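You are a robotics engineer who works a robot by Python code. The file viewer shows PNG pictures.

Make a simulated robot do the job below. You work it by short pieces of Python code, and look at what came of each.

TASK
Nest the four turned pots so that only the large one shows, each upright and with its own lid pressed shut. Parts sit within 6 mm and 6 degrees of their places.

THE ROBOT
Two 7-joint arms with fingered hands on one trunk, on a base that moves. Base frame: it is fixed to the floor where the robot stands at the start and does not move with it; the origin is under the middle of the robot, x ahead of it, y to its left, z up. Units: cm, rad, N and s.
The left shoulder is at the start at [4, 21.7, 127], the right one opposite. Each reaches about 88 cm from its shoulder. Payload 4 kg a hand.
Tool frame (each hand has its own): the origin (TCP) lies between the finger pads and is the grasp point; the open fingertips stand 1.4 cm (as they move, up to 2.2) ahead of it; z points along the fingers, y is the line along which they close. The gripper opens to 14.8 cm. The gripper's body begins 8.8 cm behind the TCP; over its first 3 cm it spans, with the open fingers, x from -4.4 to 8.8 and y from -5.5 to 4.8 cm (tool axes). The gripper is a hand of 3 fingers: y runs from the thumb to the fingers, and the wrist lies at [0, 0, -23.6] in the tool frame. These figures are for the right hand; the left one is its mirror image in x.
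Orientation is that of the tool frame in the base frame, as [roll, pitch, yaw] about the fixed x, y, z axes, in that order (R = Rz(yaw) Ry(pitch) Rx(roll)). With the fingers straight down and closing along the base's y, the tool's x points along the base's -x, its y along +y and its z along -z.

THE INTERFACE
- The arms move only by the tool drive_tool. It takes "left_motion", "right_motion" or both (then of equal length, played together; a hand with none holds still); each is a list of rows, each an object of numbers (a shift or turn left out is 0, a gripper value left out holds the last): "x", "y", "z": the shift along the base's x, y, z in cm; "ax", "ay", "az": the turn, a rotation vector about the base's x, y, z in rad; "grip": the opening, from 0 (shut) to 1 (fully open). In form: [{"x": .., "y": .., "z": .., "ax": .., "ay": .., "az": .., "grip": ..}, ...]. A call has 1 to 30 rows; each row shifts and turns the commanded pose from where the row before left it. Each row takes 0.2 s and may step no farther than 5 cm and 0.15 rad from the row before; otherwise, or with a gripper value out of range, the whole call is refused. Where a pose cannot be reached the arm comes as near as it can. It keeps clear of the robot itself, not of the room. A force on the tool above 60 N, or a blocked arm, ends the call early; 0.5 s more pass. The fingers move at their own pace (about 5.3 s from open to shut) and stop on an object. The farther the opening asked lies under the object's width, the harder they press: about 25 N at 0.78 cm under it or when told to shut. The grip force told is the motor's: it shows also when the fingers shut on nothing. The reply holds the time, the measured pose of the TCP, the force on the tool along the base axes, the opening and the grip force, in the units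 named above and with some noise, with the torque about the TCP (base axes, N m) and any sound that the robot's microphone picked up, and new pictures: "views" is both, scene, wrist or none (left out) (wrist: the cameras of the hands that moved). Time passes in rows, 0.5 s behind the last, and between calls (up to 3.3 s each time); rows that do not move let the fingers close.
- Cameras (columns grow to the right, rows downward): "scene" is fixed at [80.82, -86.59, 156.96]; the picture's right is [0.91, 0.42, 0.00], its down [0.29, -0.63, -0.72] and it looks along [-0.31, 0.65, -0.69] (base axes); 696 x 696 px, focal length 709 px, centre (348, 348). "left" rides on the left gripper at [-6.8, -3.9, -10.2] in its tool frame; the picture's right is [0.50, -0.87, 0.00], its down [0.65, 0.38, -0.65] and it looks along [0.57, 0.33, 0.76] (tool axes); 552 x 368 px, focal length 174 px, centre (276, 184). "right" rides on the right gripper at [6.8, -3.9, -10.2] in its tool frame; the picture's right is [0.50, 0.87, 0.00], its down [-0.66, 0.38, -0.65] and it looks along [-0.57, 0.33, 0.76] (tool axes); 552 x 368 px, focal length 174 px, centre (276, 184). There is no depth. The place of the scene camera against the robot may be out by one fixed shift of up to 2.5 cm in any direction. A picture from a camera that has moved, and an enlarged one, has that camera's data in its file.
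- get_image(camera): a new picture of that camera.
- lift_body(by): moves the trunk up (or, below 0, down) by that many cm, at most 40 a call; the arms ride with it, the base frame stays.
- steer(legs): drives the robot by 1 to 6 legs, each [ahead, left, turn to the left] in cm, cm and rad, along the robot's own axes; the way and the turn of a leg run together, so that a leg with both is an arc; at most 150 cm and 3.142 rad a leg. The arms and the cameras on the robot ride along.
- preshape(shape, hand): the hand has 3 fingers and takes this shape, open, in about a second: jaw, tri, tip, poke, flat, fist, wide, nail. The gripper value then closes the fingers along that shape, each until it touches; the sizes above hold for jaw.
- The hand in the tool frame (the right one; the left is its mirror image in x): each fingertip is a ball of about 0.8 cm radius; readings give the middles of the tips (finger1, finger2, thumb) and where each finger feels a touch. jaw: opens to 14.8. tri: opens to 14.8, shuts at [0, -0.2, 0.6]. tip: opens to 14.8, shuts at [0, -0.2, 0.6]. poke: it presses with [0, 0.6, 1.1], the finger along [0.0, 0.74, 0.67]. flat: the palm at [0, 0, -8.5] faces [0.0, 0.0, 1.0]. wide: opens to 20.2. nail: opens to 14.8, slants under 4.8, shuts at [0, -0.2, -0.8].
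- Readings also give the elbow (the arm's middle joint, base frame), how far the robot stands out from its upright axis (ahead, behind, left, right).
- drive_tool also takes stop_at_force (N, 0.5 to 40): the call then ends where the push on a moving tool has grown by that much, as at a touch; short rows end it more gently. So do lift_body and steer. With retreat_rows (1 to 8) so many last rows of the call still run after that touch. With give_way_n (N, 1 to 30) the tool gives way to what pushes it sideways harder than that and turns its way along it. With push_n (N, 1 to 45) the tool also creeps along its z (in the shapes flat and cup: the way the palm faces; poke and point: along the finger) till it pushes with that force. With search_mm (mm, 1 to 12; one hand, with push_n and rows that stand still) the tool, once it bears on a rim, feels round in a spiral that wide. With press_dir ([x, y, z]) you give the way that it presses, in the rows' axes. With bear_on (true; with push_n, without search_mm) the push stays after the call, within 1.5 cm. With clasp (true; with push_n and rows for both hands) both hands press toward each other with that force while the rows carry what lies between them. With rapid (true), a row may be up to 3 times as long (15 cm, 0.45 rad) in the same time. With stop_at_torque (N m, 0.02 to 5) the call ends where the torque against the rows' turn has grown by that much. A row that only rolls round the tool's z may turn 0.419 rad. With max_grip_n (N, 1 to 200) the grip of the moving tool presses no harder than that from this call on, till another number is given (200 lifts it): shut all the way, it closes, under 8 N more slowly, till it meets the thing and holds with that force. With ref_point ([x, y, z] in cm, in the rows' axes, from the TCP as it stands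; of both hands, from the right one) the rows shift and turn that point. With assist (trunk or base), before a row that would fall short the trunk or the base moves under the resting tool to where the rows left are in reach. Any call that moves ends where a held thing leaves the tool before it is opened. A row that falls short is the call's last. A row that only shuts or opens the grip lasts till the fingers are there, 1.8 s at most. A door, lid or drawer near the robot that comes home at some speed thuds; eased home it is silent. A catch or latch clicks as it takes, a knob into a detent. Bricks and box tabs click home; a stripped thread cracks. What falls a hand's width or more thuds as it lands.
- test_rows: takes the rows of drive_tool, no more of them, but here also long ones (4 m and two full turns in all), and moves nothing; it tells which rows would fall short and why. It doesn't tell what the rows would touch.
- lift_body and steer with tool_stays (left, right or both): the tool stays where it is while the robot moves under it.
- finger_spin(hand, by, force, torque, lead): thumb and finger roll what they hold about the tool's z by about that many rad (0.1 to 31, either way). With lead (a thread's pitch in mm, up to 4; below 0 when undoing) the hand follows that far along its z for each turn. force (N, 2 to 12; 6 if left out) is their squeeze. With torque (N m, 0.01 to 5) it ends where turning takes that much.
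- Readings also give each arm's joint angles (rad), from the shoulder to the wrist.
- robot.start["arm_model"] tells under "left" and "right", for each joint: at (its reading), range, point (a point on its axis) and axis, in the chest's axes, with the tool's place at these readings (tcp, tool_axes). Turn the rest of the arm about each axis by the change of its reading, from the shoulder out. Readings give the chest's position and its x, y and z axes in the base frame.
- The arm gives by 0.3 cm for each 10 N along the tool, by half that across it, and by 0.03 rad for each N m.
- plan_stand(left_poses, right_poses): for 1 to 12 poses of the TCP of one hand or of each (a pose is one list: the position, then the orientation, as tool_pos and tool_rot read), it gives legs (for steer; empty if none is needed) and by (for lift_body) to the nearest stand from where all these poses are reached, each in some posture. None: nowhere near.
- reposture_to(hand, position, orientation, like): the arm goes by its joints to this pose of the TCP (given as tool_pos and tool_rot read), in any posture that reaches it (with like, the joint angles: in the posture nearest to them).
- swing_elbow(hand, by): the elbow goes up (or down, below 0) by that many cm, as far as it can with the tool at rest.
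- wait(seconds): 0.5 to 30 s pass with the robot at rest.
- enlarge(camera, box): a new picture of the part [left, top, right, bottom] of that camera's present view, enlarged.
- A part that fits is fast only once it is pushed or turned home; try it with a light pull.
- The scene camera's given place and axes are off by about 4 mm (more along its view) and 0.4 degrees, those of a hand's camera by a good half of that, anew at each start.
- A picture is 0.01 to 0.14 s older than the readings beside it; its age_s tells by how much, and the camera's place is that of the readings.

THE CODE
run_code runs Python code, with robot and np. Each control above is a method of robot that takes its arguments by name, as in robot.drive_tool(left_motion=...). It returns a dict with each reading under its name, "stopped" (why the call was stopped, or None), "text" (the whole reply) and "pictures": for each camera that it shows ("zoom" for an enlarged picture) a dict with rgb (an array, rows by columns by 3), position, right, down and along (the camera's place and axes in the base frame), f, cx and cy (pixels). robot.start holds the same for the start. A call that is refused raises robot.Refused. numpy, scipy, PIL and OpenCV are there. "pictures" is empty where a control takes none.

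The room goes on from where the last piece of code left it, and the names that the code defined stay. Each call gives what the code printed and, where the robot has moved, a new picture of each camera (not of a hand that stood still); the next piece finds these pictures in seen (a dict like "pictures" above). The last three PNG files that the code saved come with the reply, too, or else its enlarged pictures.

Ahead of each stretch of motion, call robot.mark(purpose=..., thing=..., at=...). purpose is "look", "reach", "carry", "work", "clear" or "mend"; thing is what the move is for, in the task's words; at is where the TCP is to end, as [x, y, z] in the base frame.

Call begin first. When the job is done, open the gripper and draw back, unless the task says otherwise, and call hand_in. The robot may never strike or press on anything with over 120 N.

Request:
begin()

```text
The code runs in /workdir/runs/start0.
t: 0.0
left_tool_pos: [44.7, -7.77, 121.13]
left_tool_rot: [3.141, 0.0, -3.138]
left_wrist_force: [0.0, 0.1, 0.2]
left_wrist_torque: [-0.01, -0.01, 0.0]
left_grip_width: 14.79
left_gripper_force: 0.2
left_shape: jaw
left_fingertips: [[-7.09, 4.15, 0.69], [7.1, 4.15, 0.61], [-0.03, -8.23, 0.58]]
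left_joint angles: [1.939, 0.023, -1.494, 1.436, -1.93, 2.094, -0.833]
left_elbow: [38.14, 19.52, 140.55]
right_tool_pos: [36.12, -49.22, 113.87]
right_tool_rot: [3.14, -0.001, 3.14]
right_wrist_force: [1.0, 0.1, -0.1]
right_wrist_torque: [0.02, -0.01, 0.03]
right_grip_width: 14.77
right_gripper_force: 0.0
right_shape: jaw
right_fingertips: [[7.11, 4.17, 0.65], [-7.14, 4.1, 0.64], [-0.06, -8.18, 0.66]]
right_joint angles: [-0.162, 1.859, 0.248, 1.888, -1.881, 1.883, 1.344]
right_elbow: [8.38, -56.51, 137.07]
trunk travel left (down, up): [-43.9, 6.6]
robot x, y, heading: [-0.49, -0.26, 0.002]
stands out: [54.1, 27.6, 27.6, 64.1]
chest position: [0.5, -0.39, 126.91]
chest axes: [[1.0, 0.0, -0.0038], [0.0, 1.0, 0.0024], [0.0038, -0.0024, 1.0]]
at 0 s; pictures: scene, right, left
```

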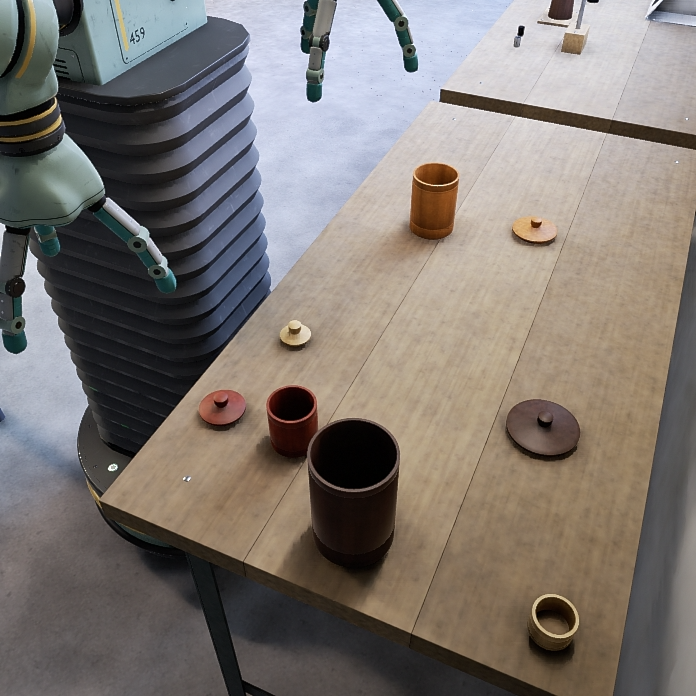

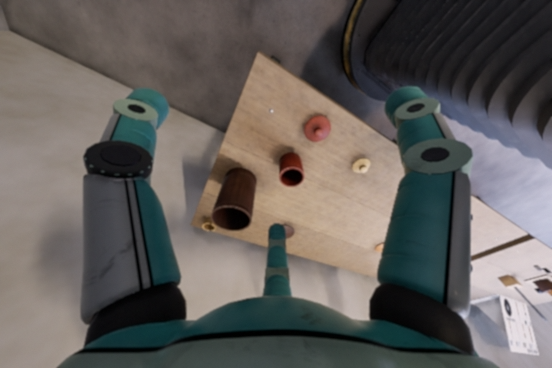

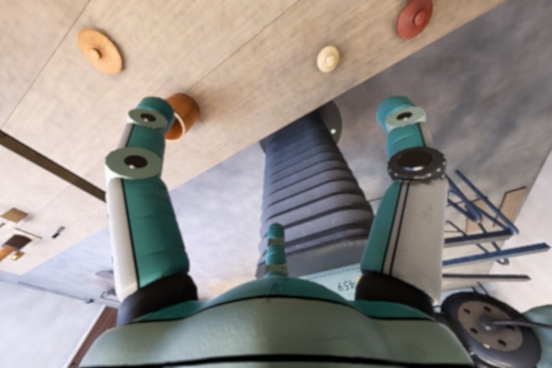

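```python
import json
from PIL import Image
print({k:(v if k not in('pictures','text') else None) for k,v in robot.start.items()})
for c,p in robot.start['pictures'].items():
    print(c,{k:v for k,v in p.items() if k!='rgb'})
Z={}
for n,b in dict(a=[180,300,420,580],b=[400,140,580,280],c=[470,380,630,680]).items():
    r=robot.enlarge(camera='scene',box=b)
    Z[n]=r['pictures']['zoom']
    print(n,{k:v for k,v in Z[n].items() if k!='rgb'},Z[n]['rgb'].shape)
```

```text
{'stopped': None, 'text': None, 't': 0.0, 'left_tool_pos': [44.7, -7.77, 121.13], 'left_tool_rot': [3.141, 0.0, -3.138], 'left_wrist_force': [0.0, 0.1, 0.2], 'left_wrist_torque': [-0.01, -0.01, 0.0], 'left_grip_width': 14.79, 'left_gripper_force': 0.2, 'left_shape': 'jaw', 'left_fingertips': [[-7.09, 4.15, 0.69], [7.1, 4.15, 0.61], [-0.03, -8.23, 0.58]], 'left_joint angles': [1.939, 0.023, -1.494, 1.436, -1.93, 2.094, -0.833], 'left_elbow': [38.14, 19.52, 140.55], 'right_tool_pos': [36.12, -49.22, 113.87], 'right_tool_rot': [3.14, -0.001, 3.14], 'right_wrist_force': [1.0, 0.1, -0.1], 'right_wrist_torque': [0.02, -0.01, 0.03], 'right_grip_width': 14.77, 'right_gripper_force': 0.0, 'right_shape': 'jaw', 'right_fingertips': [[7.11, 4.17, 0.65], [-7.14, 4.1, 0.64], [-0.06, -8.18, 0.66]], 'right_joint angles': [-0.162, 1.859, 0.248, 1.888, -1.881, 1.883, 1.344], 'right_elbow': [8.38, -56.51, 137.07], 'trunk travel left (down, up)': [-43.9, 6.6], 'robot x, y, heading': [-0.49, -0.26, 0.002], 'stands out': [54.1, 27.6, 27.6, 64.1], 'chest position': [0.5, -0.39, 126.91], 'chest axes': [[1.0, 0.0, -0.0038], [0.0, 1.0, 0.0024], [0.0038, -0.0024, 1.0]], 'pictures': None, 'arm_model': {'left': {'at': [1.93889, 0.02339, -1.4933, 1.43606, -1.93068, 2.09492, -0.83235], 'range': [[-1.15192, 2.96706], [-0.40143, 2.56563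], [-2.56563, 2.56563], [0.03491, 2.51327], [-2.86234, 2.86234], [-2.86234, 2.86234], [-3.00197, 3.00197]], 'point': [[3.52, 14.95, 0.06], [3.52, 21.97, 0.04], [13.73, 22.23, 4.02], [37.52, 19.86, 13.56], [41.35, 11.58, 15.77], [43.6, -7.01, 18.25], [43.63, -7.04, 12.75]], 'axis': [[0.0, -1.0, 0.0024], [-0.3633, 0.0023, 0.9317], [-0.9314, -0.0243, -0.3631], [0.3639, -0.0797, -0.928], [-0.1187, 0.9842, -0.1311], [0.5783, 0.6446, 0.5001], [-0.0057, 0.0054, 1.0]], 'slides': [False, False, False, False, False, False, False], 'tcp': [43.73, -7.13, -5.32], 'tool_axes': [[-1.0, -0.0027, -0.0057], [-0.0027, 1.0, -0.0054], [0.0057, -0.0054, -1.0]]}, 'right': {'at': [-0.16266, 1.85825, 0.24696, 1.88897, -1.88216, 1.88373, 1.34321], 'range': [[-1.15192, 2.96706], [-0.40143, 2.56563], [-2.56563, 2.56563], [0.03491, 2.51327], [-2.86234, 2.86234], [-2.86234, 2.86234], [-3.00197, 3.00197]], 'point': [[3.52, -14.33, 0.13], [3.52, -21.35, 0.15], [4.01, -31.85, 3.24], [8.15, -56.14, 10.69], [17.48, -55.56, 11.44], [35.06, -48.65, 11.17], [35.1, -48.67, 5.67]], 'axis': [[0.0, -1.0, 0.0024], [-0.9874, 0.0004, 0.1582], [0.0448, -0.9583, 0.2823], [-0.0943, 0.2772, 0.9562], [0.9306, 0.3658, -0.0143], [0.199, 0.8417, -0.5019], [0.0068, -0.0037, -1.0]], 'slides': [False, False, False, False, False, False, False], 'tcp': [35.22, -48.73, -12.39], 'tool_axes': [[-1.0, 0.0001, -0.0068], [0.0002, 1.0, -0.0037], [0.0068, -0.0037, -1.0]]}}}
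scene {'position': array([ 80.82, -86.59, 156.96]), 'right': array([0.9062, 0.4229, 0.    ]), 'down': array([ 0.2927, -0.6271, -0.7219]), 'along': array([-0.3053,  0.6542, -0.692 ]), 'f': 709.2, 'cx': 348.0, 'cy': 348.0, 'age_s': 0.123}
right {'position': array([ 29.22, -53.23, 124.03]), 'right': array([-0.5009,  0.8655,  0.0031]), 'down': array([0.6556, 0.377 , 0.6542]), 'along': array([ 0.565 ,  0.3297, -0.7563]), 'f': 174.0, 'cx': 276.0, 'cy': 184.0, 'age_s': 0.126}
left {'position': array([ 51.49, -11.73, 131.27]), 'right': array([-0.4981, -0.8671,  0.0013]), 'down': array([-0.6557,  0.3777,  0.6537]), 'along': array([-0.5674,  0.3248, -0.7567]), 'f': 174.0, 'cx': 276.0, 'cy': 184.0, 'age_s': 0.103}
a {'position': array([ 80.82, -86.59, 156.96]), 'right': array([0.9062, 0.4229, 0.    ]), 'down': array([ 0.2927, -0.6271, -0.7219]), 'along': array([-0.3053,  0.6542, -0.692 ]), 'f': 1762.9, 'cx': 467.3, 'cy': 119.3, 'age_s': 0.123} (696, 696, 3)
b {'position': array([ 80.82, -86.59, 156.96]), 'right': array([0.9062, 0.4229, 0.    ]), 'down': array([ 0.2927, -0.6271, -0.7219]), 'along': array([-0.3053,  0.6542, -0.692 ]), 'f': 2742.3, 'cx': -201.1, 'cy': 881.6, 'age_s': 0.123} (696, 696, 3)
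c {'position': array([ 80.82, -86.59, 156.96]), 'right': array([0.9062, 0.4229, 0.    ]), 'down': array([ 0.2927, -0.6271, -0.7219]), 'along': array([-0.3053,  0.6542, -0.692 ]), 'f': 1645.4, 'cx': -111.4, 'cy': -74.2, 'age_s': 0.123} (696, 696, 3)
at 0 s; pictures: 002_zoom.png, 003_zoom.png, 004_zoom.png
```

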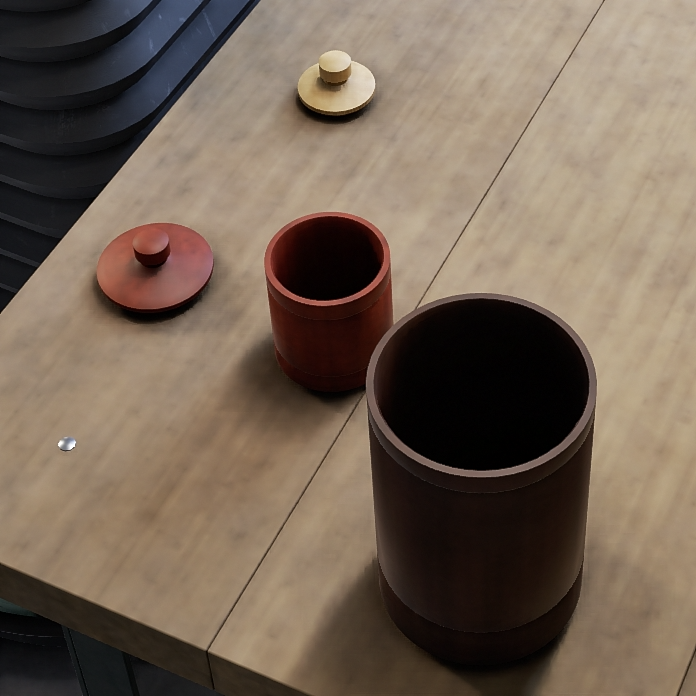

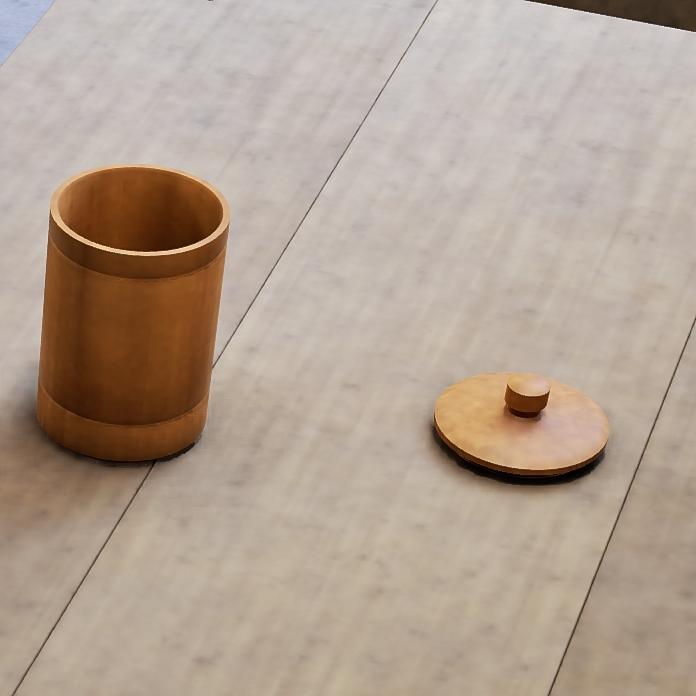

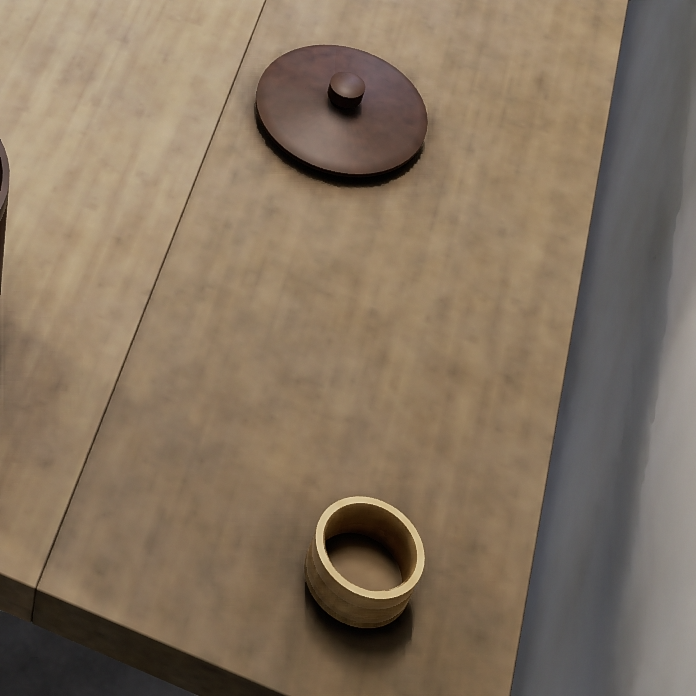

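```python
def zoom(cam,cx,cy,h):
    r=robot.enlarge(camera=cam,box=[cx-h,cy-h,cx+h,cy+h])
    return r['pictures']['zoom']
S=robot.start['pictures']
for n,(cx,cy,h) in dict(p1=(553,622,58),l1=(295,334,58),p2=(292,420,58),l2=(222,408,58),p3=(434,201,58),l3=(535,230,58),p4=(353,492,85),l4=(543,428,58)).items():
    Z[n]=zoom('scene',cx,cy,h)
def sheet(ims,name,cols=2):
    h,w=ims[0].shape[:2]
    rows=(len(ims)+cols-1)//cols
    o=np.zeros((rows*h,cols*w,3),np.uint8)
    for i,m in enumerate(ims):
        o[(i//cols)*h:(i//cols)*h+m.shape[0],(i%cols)*w:(i%cols)*w+m.shape[1]]=m[:h,:w]
    Image.fromarray(o).save(name)
sheet([Z[k]['rgb'] for k in ['p1','l1','p2','l2']],'s1.png')
sheet([Z[k]['rgb'] for k in ['p3','l3','p4','l4']],'s2.png')
```

```text
at 0 s; pictures: s1.png, s2.png
```

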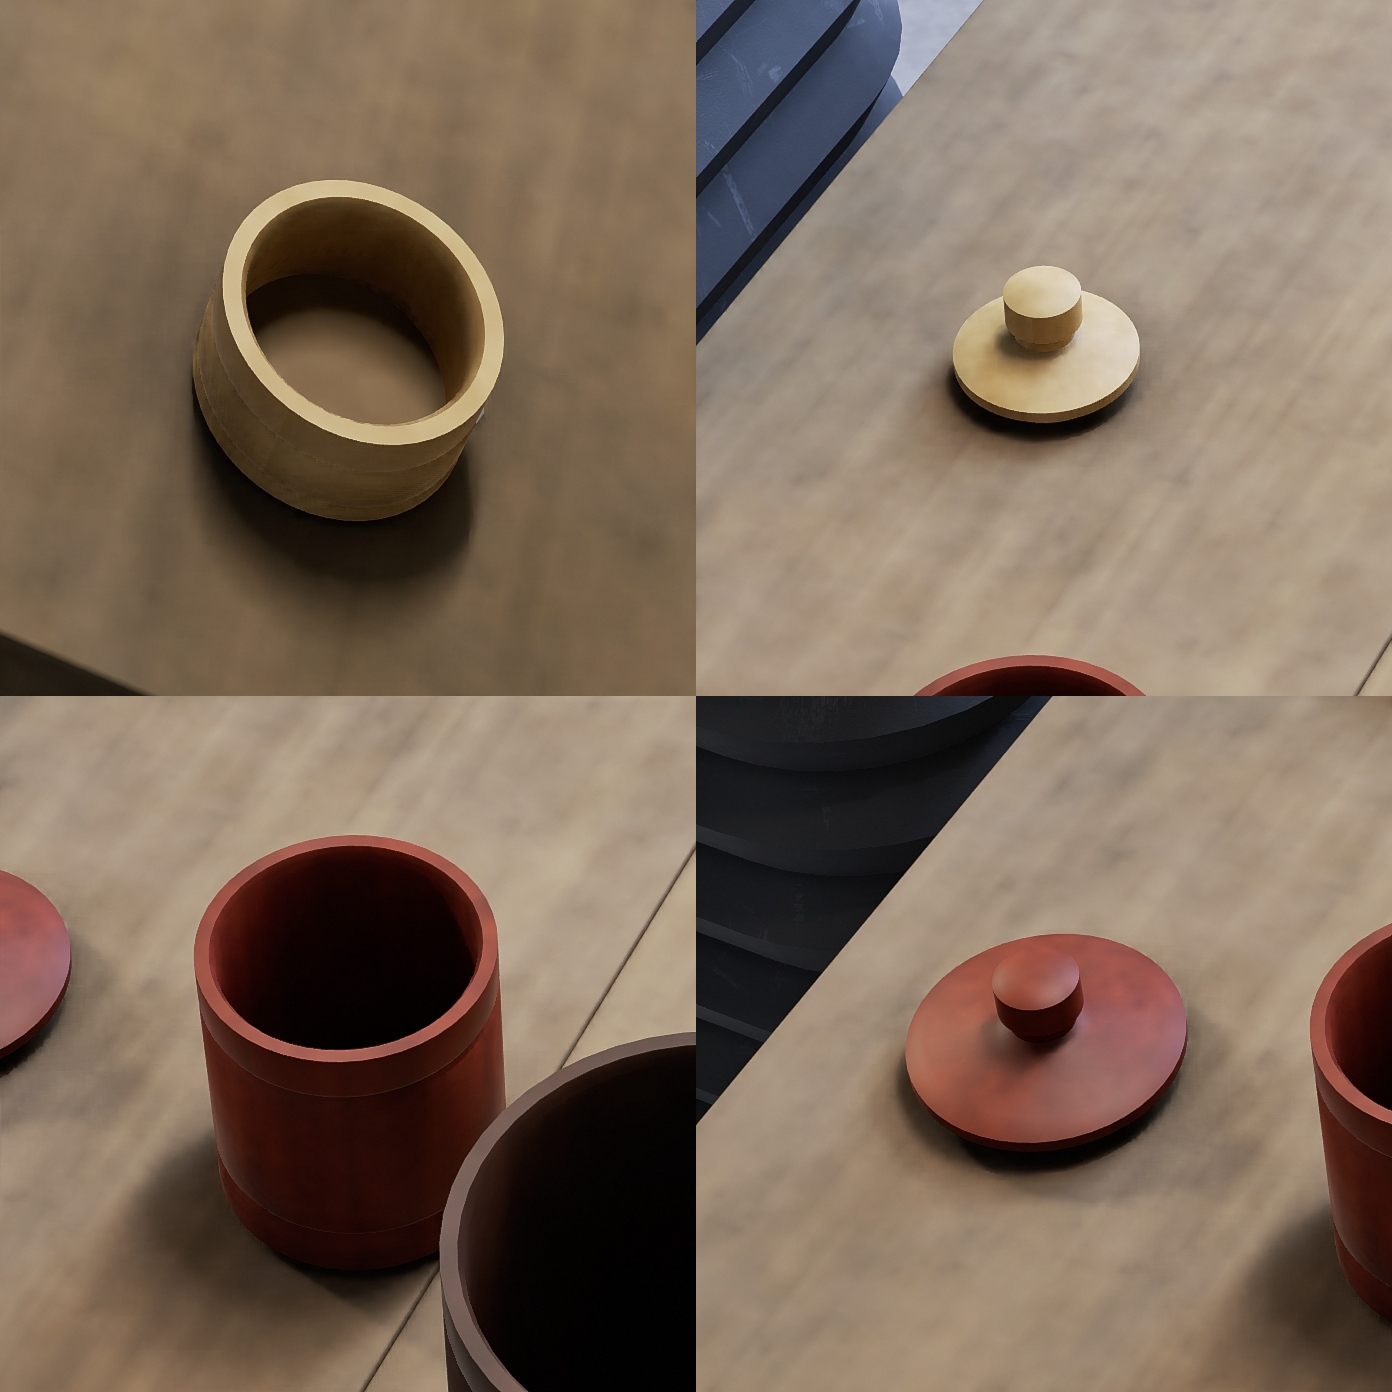

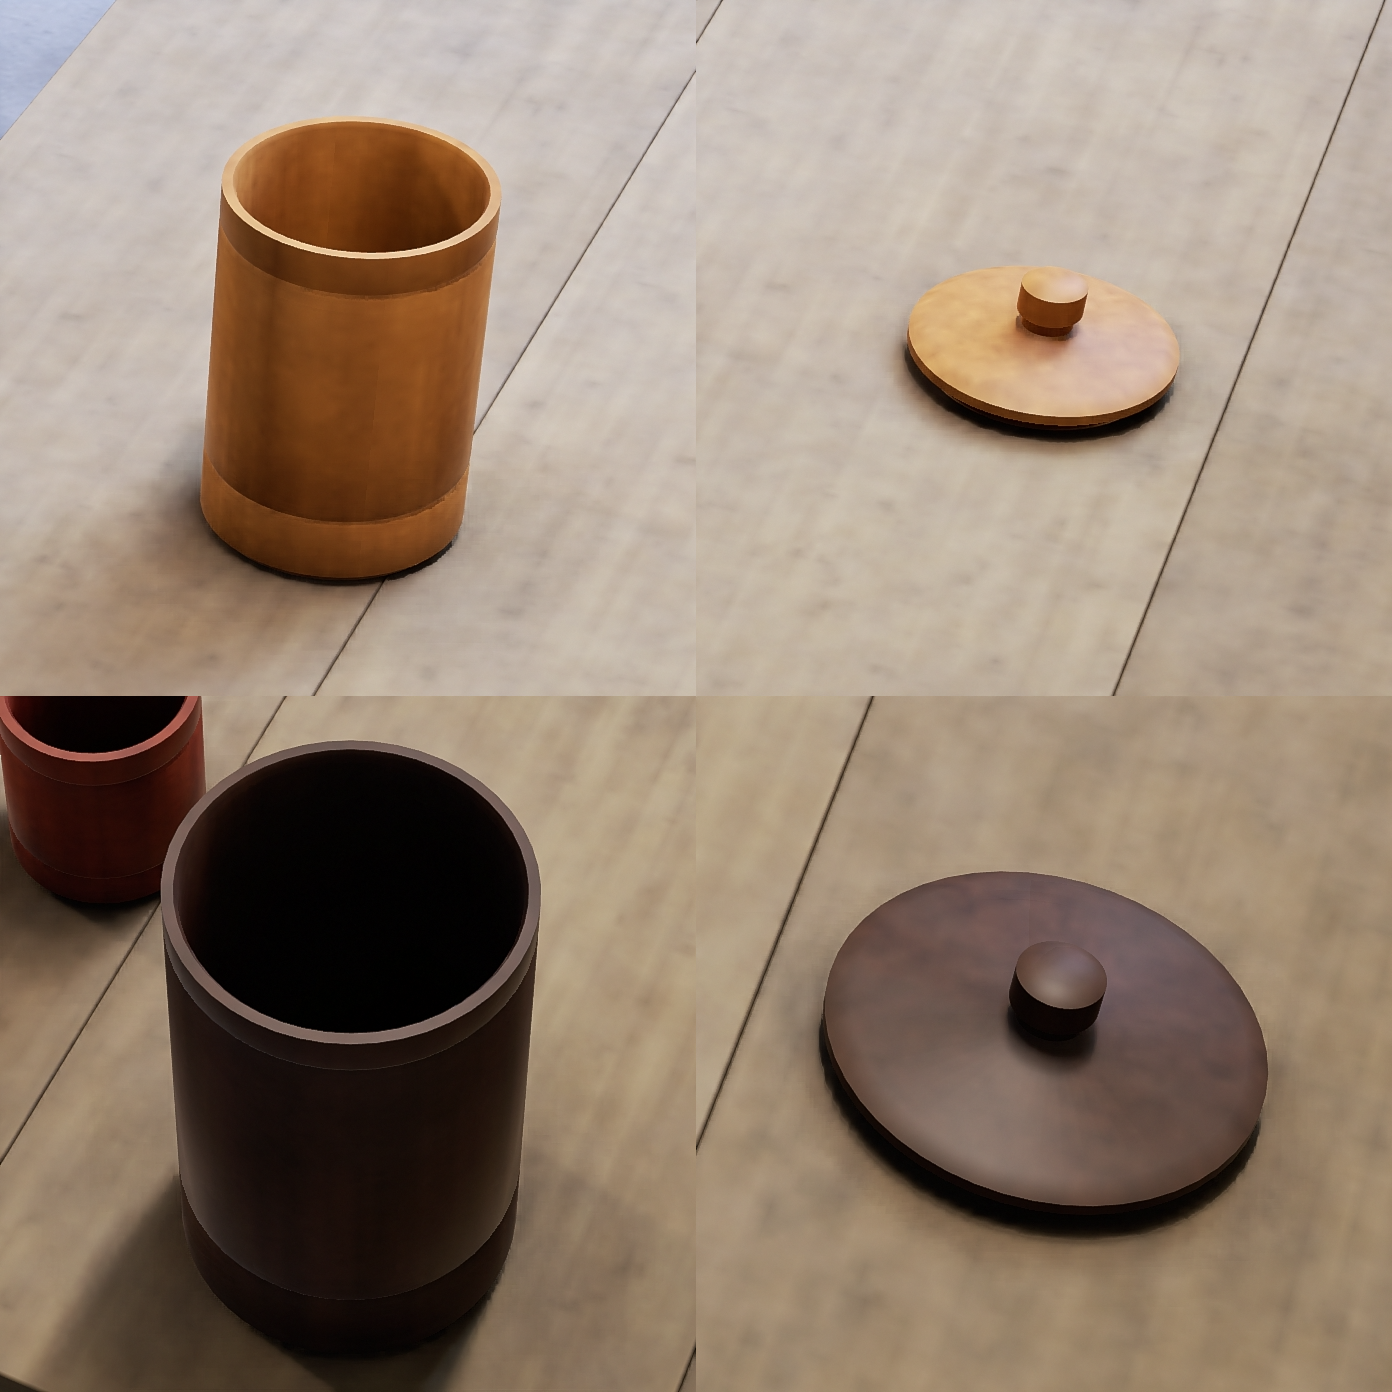

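```python
def zoomh(cam,cx,cy,w=46):
    h=w*2/3
    r=robot.enlarge(camera=cam,box=[cx-w,cy-h,cx+w,cy+h])
    return r['pictures']['zoom']
ZR={};ZL={}
ZR['a']=zoomh('right',232,200,54);ZR['b']=zoomh('right',305,150,60);ZR['c']=zoomh('right',350,160,46);ZR['d']=zoomh('right',270,85,60)
ZL['a']=zoomh('left',100,52,46);ZL['b']=zoomh('left',180,115,46);ZL['c']=zoomh('left',328,58,46);ZL['d']=zoomh('left',414,31,46)
for d in (ZR,ZL):
    for k,v in d.items(): print(k,v['rgb'].shape,v['f'],v['cx'],v['cy'],v['position'])
sheet([v['rgb'] for v in ZR.values()],'s1.png')
sheet([v['rgb'] for v in ZL.values()],'s2.png')
Z['f1']=zoom('scene',360,58,58);Z['f2']=zoom('scene',58,300,58);Z['f3']=zoom('scene',140,260,58);Z['f4']=zoom('scene',150,490,58)
sheet([Z[k]['rgb'] for k in ['f1','f2','f3','f4']],'s3.png')
```

```text
a (368, 552, 3) 889.5 500.9 102.2 [ 29.22 -53.23 124.03]
b (368, 552, 3) 800.5 142.6 340.4 [ 29.22 -53.23 124.03]
c (368, 552, 3) 1043.0 -167.5 327.8 [ 29.22 -53.23 124.03]
d (368, 552, 3) 800.5 303.6 639.4 [ 29.22 -53.23 124.03]
a (368, 552, 3) 1043.0 1330.9 975.1 [ 51.49 -11.73 131.27]
b (368, 552, 3) 1043.0 851.4 597.6 [ 51.49 -11.73 131.27]
c (368, 552, 3) 1043.0 -35.7 939.2 [ 51.49 -11.73 131.27]
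d (368, 552, 3) 1043.0 -551.1 1101.0 [ 51.49 -11.73 131.27]
at 0 s; pictures: s1.png, s2.png, s3.png
```

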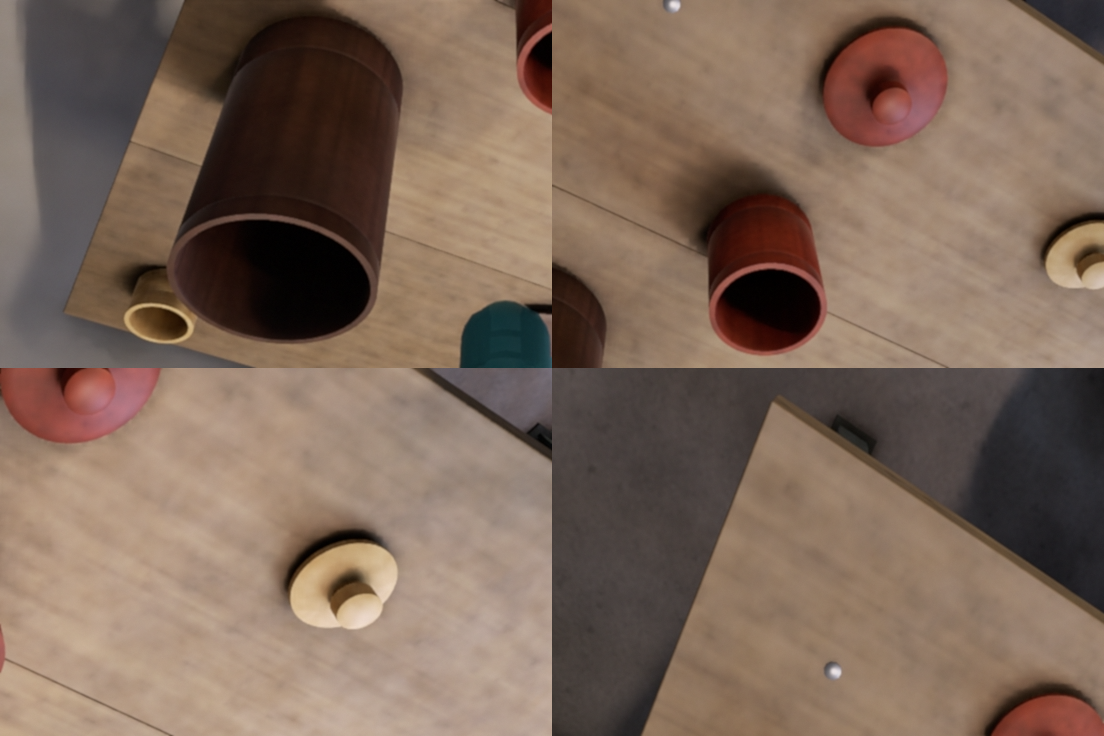

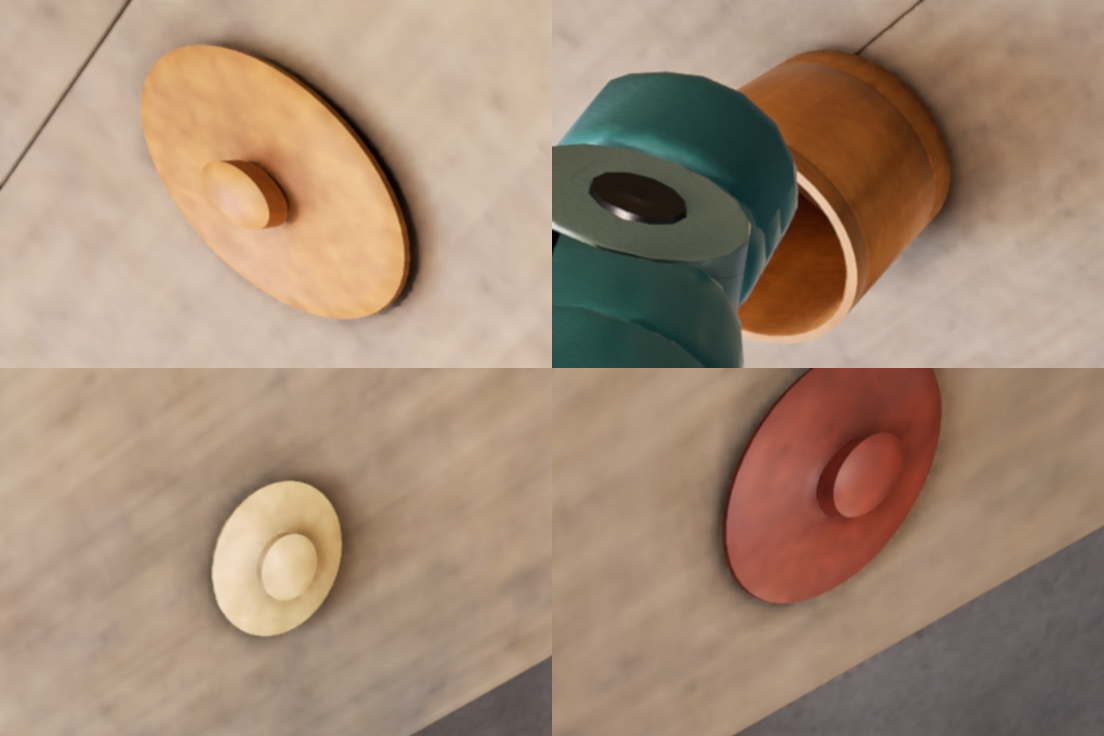

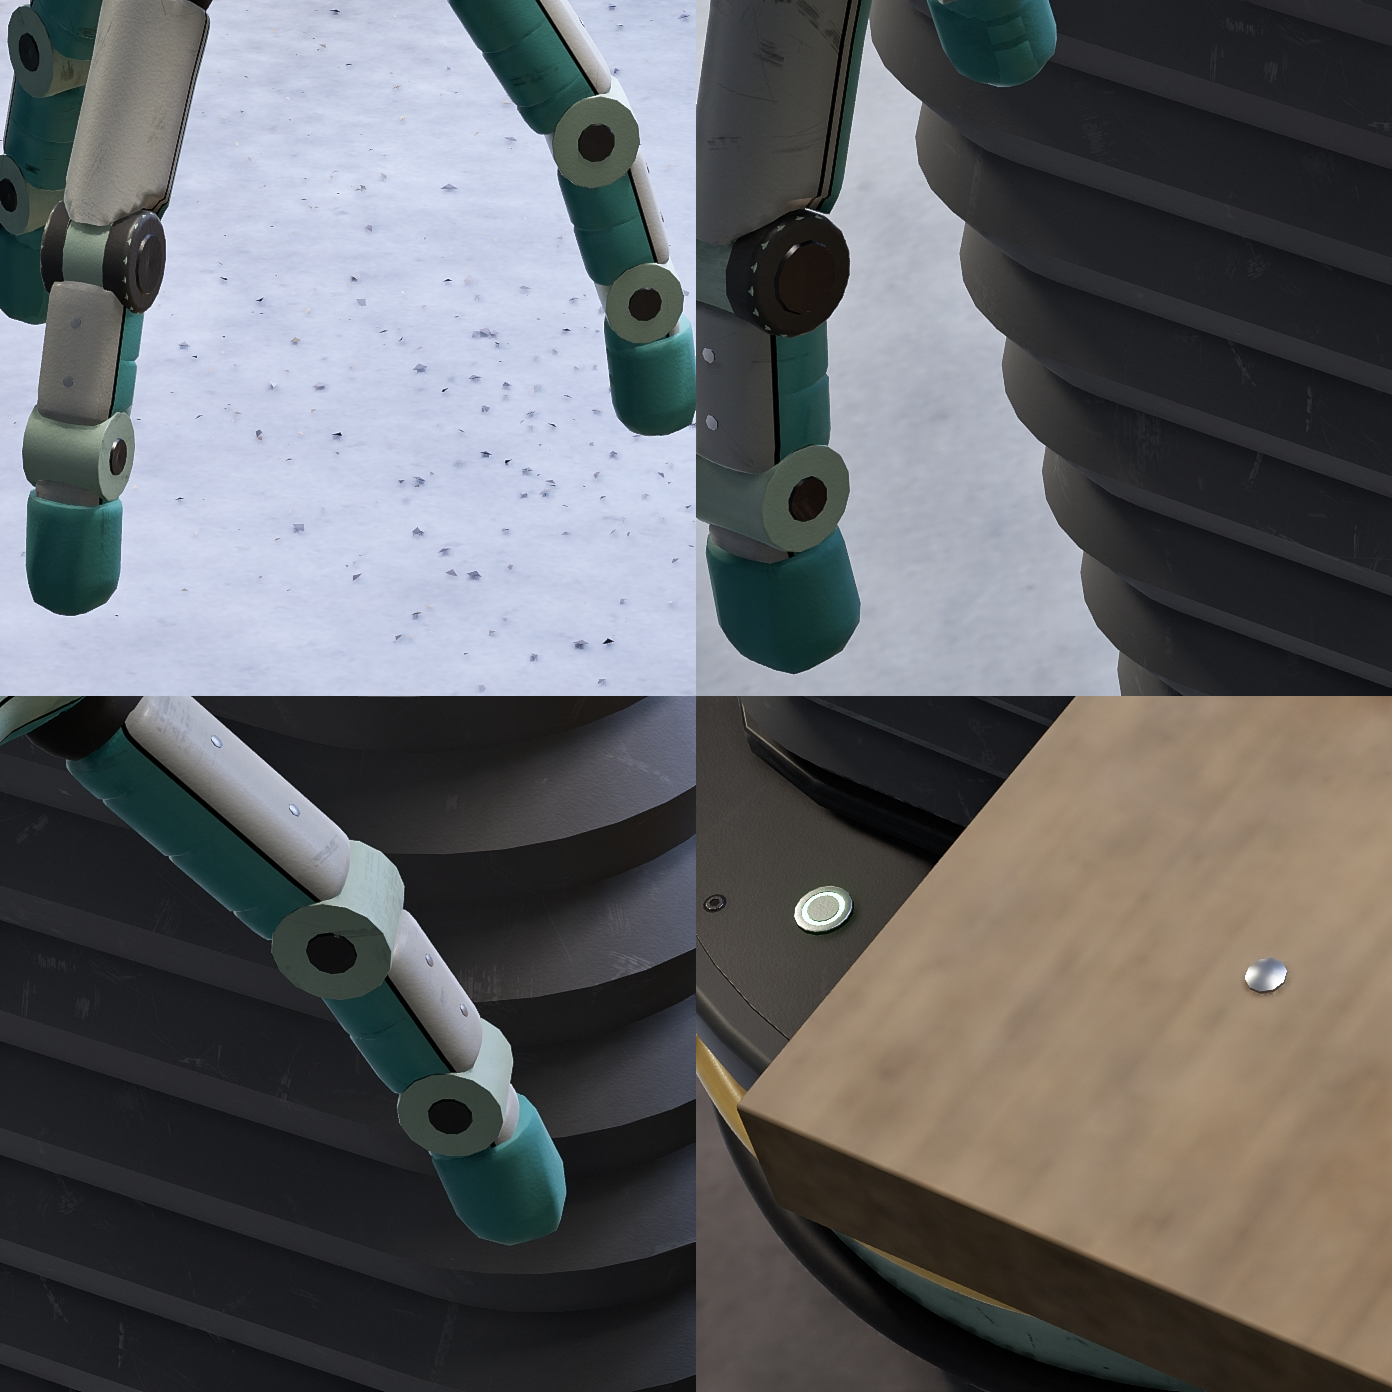

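```python
from scipy.spatial.transform import Rotation as Rot
from scipy.optimize import least_squares
def camcorr(p,d):
    q=dict(p); R=Rot.from_rotvec(d[3:6]).as_matrix()
    q['position']=np.array(p['position'])+d[:3]
    for k in('right','down','along'): q[k]=R@np.array(p[k])
    return q
def proj(p,X):
    X=np.asarray(X,float)-p['position']
    z=X@p['along']
    return np.stack([p['cx']+p['f']*(X@p['right'])/z,p['cy']+p['f']*(X@p['down'])/z],-1)
def ray(p,uv):
    uv=np.asarray(uv,float)
    return p['along']+((uv[...,0:1]-p['cx'])/p['f'])*p['right']+((uv[...,1:2]-p['cy'])/p['f'])*p['down']
def onz(p,uv,z):
    d=ray(p,uv); return p['position']+d*((z-p['position'][2])/d[...,2:3])
def Rtool(r,h): return Rot.from_euler('xyz',r[h+'_tool_rot']).as_matrix()
def tips(r,h): return np.array(r[h+'_tool_pos'])+np.array(r[h+'_fingertips'])@Rtool(r,h).T
st=robot.start
TL=tips(st,'left');TR=tips(st,'right');print(TL,TR)
fix=[(Z['f1'],(72,568),TL[2]),(Z['f1'],(653,392),TL[0]),(Z['f2'],(94,603),TR[2]),(Z['f2'],(302,28),TR[0]),(Z['f3'],(506,488),TR[1])]
for p,uv,X in fix: print(uv,proj(p,X))
F={'k1':[('s',Z['l1'],(346.5,291.5)),('r',ZR['c'],(359,244)),('l',ZL['c'],(289,198))],
'k2':[('s',Z['l2'],(341,282)),('r',ZR['b'],(339,106)),('l',ZL['d'],(315,107))],
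'k3':[('s',Z['l3'],(358,285)),('l',ZL['a'],(236,195))],
'screw':[('s',Z['f4'],(570,279)),('r',ZR['d'],(281,303))],
'corner':[('s',Z['f4'],(45,409)),('r',ZR['d'],(223,33))],
'r2':[('s',Z['p2'],(346,250)),('r',ZR['b'],(216,310))],
'r4':[('s',Z['p4'],(351,190)),('r',ZR['a'],(273,282))],
'r1':[('s',Z['p1'],(363,311)),('r',ZR['a'],(159,322))]}
names=list(F)
def res(x):
    D={'s':x[:6],'r':x[6:12],'l':x[12:18]};P=x[18:].reshape(-1,3);o=[]
    for n,X in zip(names,P):
        for c,p,uv in F[n]: o+=list((proj(camcorr(p,D[c]),X)-uv)/(2 if n[0]!='r' else 5))
    for p,uv,X in fix: o+=list((proj(camcorr(p,D['s']),X)-uv)/8)
    o+=list(x[:3]/1.5)+list(x[3:6]/0.007)+list(x[6:9]/.25)+list(x[9:12]/.004)+list(x[12:15]/.25)+list(x[15:18]/.004)
    return np.array(o)
x0=np.concatenate([np.zeros(18)]+[onz(F[n][0][1],F[n][0][2],78) for n in names])
s=least_squares(res,x0);print(s.cost,np.round(s.fun,1))
print(np.round(s.x[:18].reshape(3,6),4))
for n,X in zip(names,s.x[18:].reshape(-1,3)):print(n,X.round(2))
DS=s.x[:6].copy()
print(np.sqrt(np.diag(np.linalg.inv(s.jac.T@s.jac))).round(3))
```

```text
[[ 51.7750433   -3.59414672 120.44245963]
 [ 37.58513504  -3.64517378 120.52245962]
 [ 44.75956604 -15.99949393 120.54512256]] [[ 29.01601222 -45.03765057 113.23375251]
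 [ 43.2658854  -45.13036163 113.22939101]
 [ 36.16630066 -57.39902259 113.19691327]]
(72, 568) [130.0788801  614.22927993]
(653, 392) [698.40524787 443.00812782]
(94, 603) [189.03770885 650.63863062]
(302, 28) [381.86400542  75.2013844 ]
(506, 488) [576.31528785 540.87137462]
7.442344776556407 [ 0.1 -0.4 -0.9 -0.4 -0.   0.3 -0.1  0.1  0.4  0.2 -0.  -0.1  0.  -0.
  0.  -0.   0.1 -0.1 -0.2 -0.2 -0.4  0.2  0.4  0.6 -0.   0.   0.   0.
 -0.   0.   0.1  0.1  0.  -0.  -0.  -0.1  0.3 -0.4 -0.3  0.3  0.7 -0.2
  0.7  0.3 -0.4  0.5  0.8  0.2 -0.8  0.1  0.6 -0.   2.1  0.8 -1.3 -0.2
 -1.  -0.7 -0.5  0.3 -0.1  0.2  0.4  0.1]
[[ 1.1362e+00  3.5440e-01 -1.1851e+00  9.0000e-04  4.4000e-03 -0.0000e+00]
 [ 5.2370e-01  1.9480e-01 -3.2200e-01 -1.0000e-03 -4.1000e-03 -2.7000e-03]
 [-1.3390e-01  8.1600e-02 -1.4700e-02  7.0000e-04  1.7000e-03  5.0000e-04]]
k1 [ 41.9  -19.42  86.68]
k2 [ 39.76 -36.11  86.56]
k3 [67.19 22.41 86.71]
screw [ 41.66 -47.45  83.85]
corner [ 33.73 -54.42  83.58]
r2 [ 50.82 -36.43  90.77]
r4 [ 63.42 -45.65  98.47]
r1 [ 86.66 -47.67  87.15]
[0.386 0.209 0.372 0.003 0.005 0.004 0.182 0.168 0.167 0.003 0.004 0.003
 0.184 0.22  0.171 0.003 0.003 0.003 0.156 0.212 0.255 0.155 0.168 0.254
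 0.22  0.527 0.406 0.164 0.158 0.277 0.179 0.158 0.288 0.19  0.261 0.345
 0.187 0.215 0.283 0.264 0.282 0.448]
at 0 s; pictures: none, as the robot has not moved
```

```python
import cv2
from scipy.ndimage import map_coordinates, gaussian_filter
def circ(c,r,a):
    return np.stack([c[0]+r*np.cos(a),c[1]+r*np.sin(a),np.full_like(a,c[2])],-1)
def edges(p,c,r,a,w=5,sig=0.8):
    im=gaussian_filter(np.sqrt(p['rgb'].astype(float)*255),(sig,sig,0))
    uv=proj(p,circ(c,r,a));t=proj(p,circ(c,r,a+1e-3))-uv;t/=np.linalg.norm(t,axis=1)[:,None]
    n=np.stack([t[:,1],-t[:,0]],1);ss=np.arange(-w,w+.01,.25)
    pts=uv[:,None,:]+ss[None,:,None]*n[:,None,:]
    v=np.stack([map_coordinates(im[...,k],[pts[...,1]-.5,pts[...,0]-.5],order=1,mode='nearest') for k in range(3)],-1)
    g=np.linalg.norm(v[:,4:]-v[:,:-4],axis=-1);i=g.argmax(1)
    return uv+ss[i+2][:,None]*n,g.max(1)
def fitpts(p,uv,z):
    X=onz(p,np.array(uv,float),z)[:,:2]
    c0=X.mean(0);s=least_squares(lambda q:np.linalg.norm(X-q[:2],axis=1)-q[2],[*c0,np.linalg.norm(X-c0,axis=1).mean()],loss='cauchy',f_scale=.02)
    return np.array([*s.x[:2],z]),s.x[2],np.median(abs(s.fun))
def fitc(p,uv,z,a=None,w=4):
    c,r,_=fitpts(p,uv,z)
    if a is None:a=np.linspace(0,2*np.pi,180,endpoint=False)
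    for ww in(w,3,2):
        e,g=edges(p,c,r,a,ww);c,r,m=fitpts(p,e,z)
    return c,r,m,e
def draw(p,cs,pts=()):
    im=p['rgb'].copy()
    for c,r in cs:
        for u in proj(p,circ(c,r,np.linspace(0,2*np.pi,72,endpoint=False))):
            cv2.circle(im,(int(u[0]),int(u[1])),1,(0,255,0),-1)
    for X in pts:
        u=proj(p,X);cv2.drawMarker(im,(int(u[0]),int(u[1])),(255,0,255),cv2.MARKER_CROSS,10,1)
    return im
ZT=83.7
rimuv={'p1':[(223,275),(335,180),(504,345),(392,445),(270,381),(455,230)],'p2':[(194,260),(355,139),(498,245),(340,366)],'p3':[(221,185),(355,116),(502,192),(366,259)],'p4':[(161,200),(350,44),(541,195),(352,348)]}
baseuv={'p1':[(355,520),(230,460),(420,502),(280,500)],'p2':[(355,575),(270,552),(420,560),(240,527)],'p3':[(340,578),(240,553),(430,556),(385,574)],'p4':[(350,660),(250,628),(450,626)]}
POT={};ims=[]
for n in rimuv:
    p=camcorr(Z[n],DS)
    c,r,m,e=fitc(p,rimuv[n],90)
    B=onz(p,np.array(baseuv[n],float),ZT+.2)[:,:2]
    def f(z):
        c,r,_=fitpts(p,e,z[0]);return np.linalg.norm(B-c[:2],axis=1)-r
    z=least_squares(f,[dict(p1=87,p2=91,p3=95,p4=98.5)[n]],diff_step=1e-4).x[0]
    c,r,m=fitpts(p,e,z);POT[n]=(c,r,e)
    ci,ri,mi,_=fitc(p,proj(p,circ(c,r-.3,np.arange(6.))),z,w=3)
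    print(n,c.round(2),'h',round(z-ZT,2),'R',round(r,3),'Ri',round(ri,3),m,f([z]))
    ims.append(draw(p,[(c,r),(ci,ri),([c[0],c[1],ZT+.2],r)]))
sheet(ims,'s1.png')
liduv={'l1':[(257,350),(444,346),(350,413),(285,305),(410,301)],'l2':[(210,352),(491,326),(335,447),(370,238)],'l3':[(212,330),(485,352),(360,418),(300,267)],'l4':[(128,312),(572,365),(385,510),(310,175)]}
knuv={'l1':[(307,292),(385,291),(346,266),(346,318)],'l2':[(297,286),(384,279),(339,314),(343,251)],'l3':[(325,284),(391,286),(358,303),(358,267)],'l4':[(319,276),(411,282),(366,313),(362,245)]}
LID={};ims=[]
for n in liduv:
    p=camcorr(Z[n],DS)
    ck,rk,mk,ek=fitc(p,knuv[n],86.6,w=2)
    c,r,m,e=fitc(p,liduv[n],85,w=3)
    z=least_squares(lambda z:fitpts(p,e,z[0])[0][:2]-ck[:2],[85.],diff_step=1e-4).x[0]
    c,r,m=fitpts(p,e,z);LID[n]=(c,r,e,ek)
    print(n,c.round(2),round(r,3),m,'knob',ck.round(2),round(rk,3),mk)
    ims.append(draw(p,[(c,r),(ck,rk),(ck-[0,0,.8],rk)]))
sheet(ims,'s2.png')
```

```text
p1 [ 86.67 -47.45  86.8 ] h 3.1 R 2.312 Ri 1.998 0.002546082802889371 [-0.01345545  0.0194862  -0.02208926  0.00372651]
p2 [ 50.75 -36.31  90.63] h 6.93 R 3.115 Ri 2.8 0.003936586176717549 [ 0.02577443  0.02239303 -0.06139006  0.03578988]
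p3 [50.08 16.73 94.45] h 10.75 R 3.914 Ri 3.596 0.0075982331873092335 [ 0.00800362  0.03124417 -0.06083095  0.00676853]
p4 [ 63.34 -45.47  98.26] h 14.56 R 4.72 Ri 4.402 0.004623596113101147 [ 0.06461006 -0.01341712 -0.06881207]
l1 [ 41.86 -19.37  84.7 ] 2.309 0.005821463494594337 knob [ 41.86 -19.37  86.6 ] 0.957 0.005054392723031986
l2 [ 39.76 -36.14  84.7 ] 3.106 0.0043078731647425705 knob [ 39.76 -36.14  86.6 ] 0.949 0.0065444260793844355
l3 [67.19 22.61 84.7 ] 3.903 0.007074362953103819 knob [67.19 22.61 86.6 ] 0.951 0.010149303291265566
l4 [ 79.45 -21.48  84.69] 4.703 0.003640167914163328 knob [ 79.46 -21.48  86.6 ] 0.957 0.003890785517517148
at 0 s; pictures: s1.png, s2.png
```

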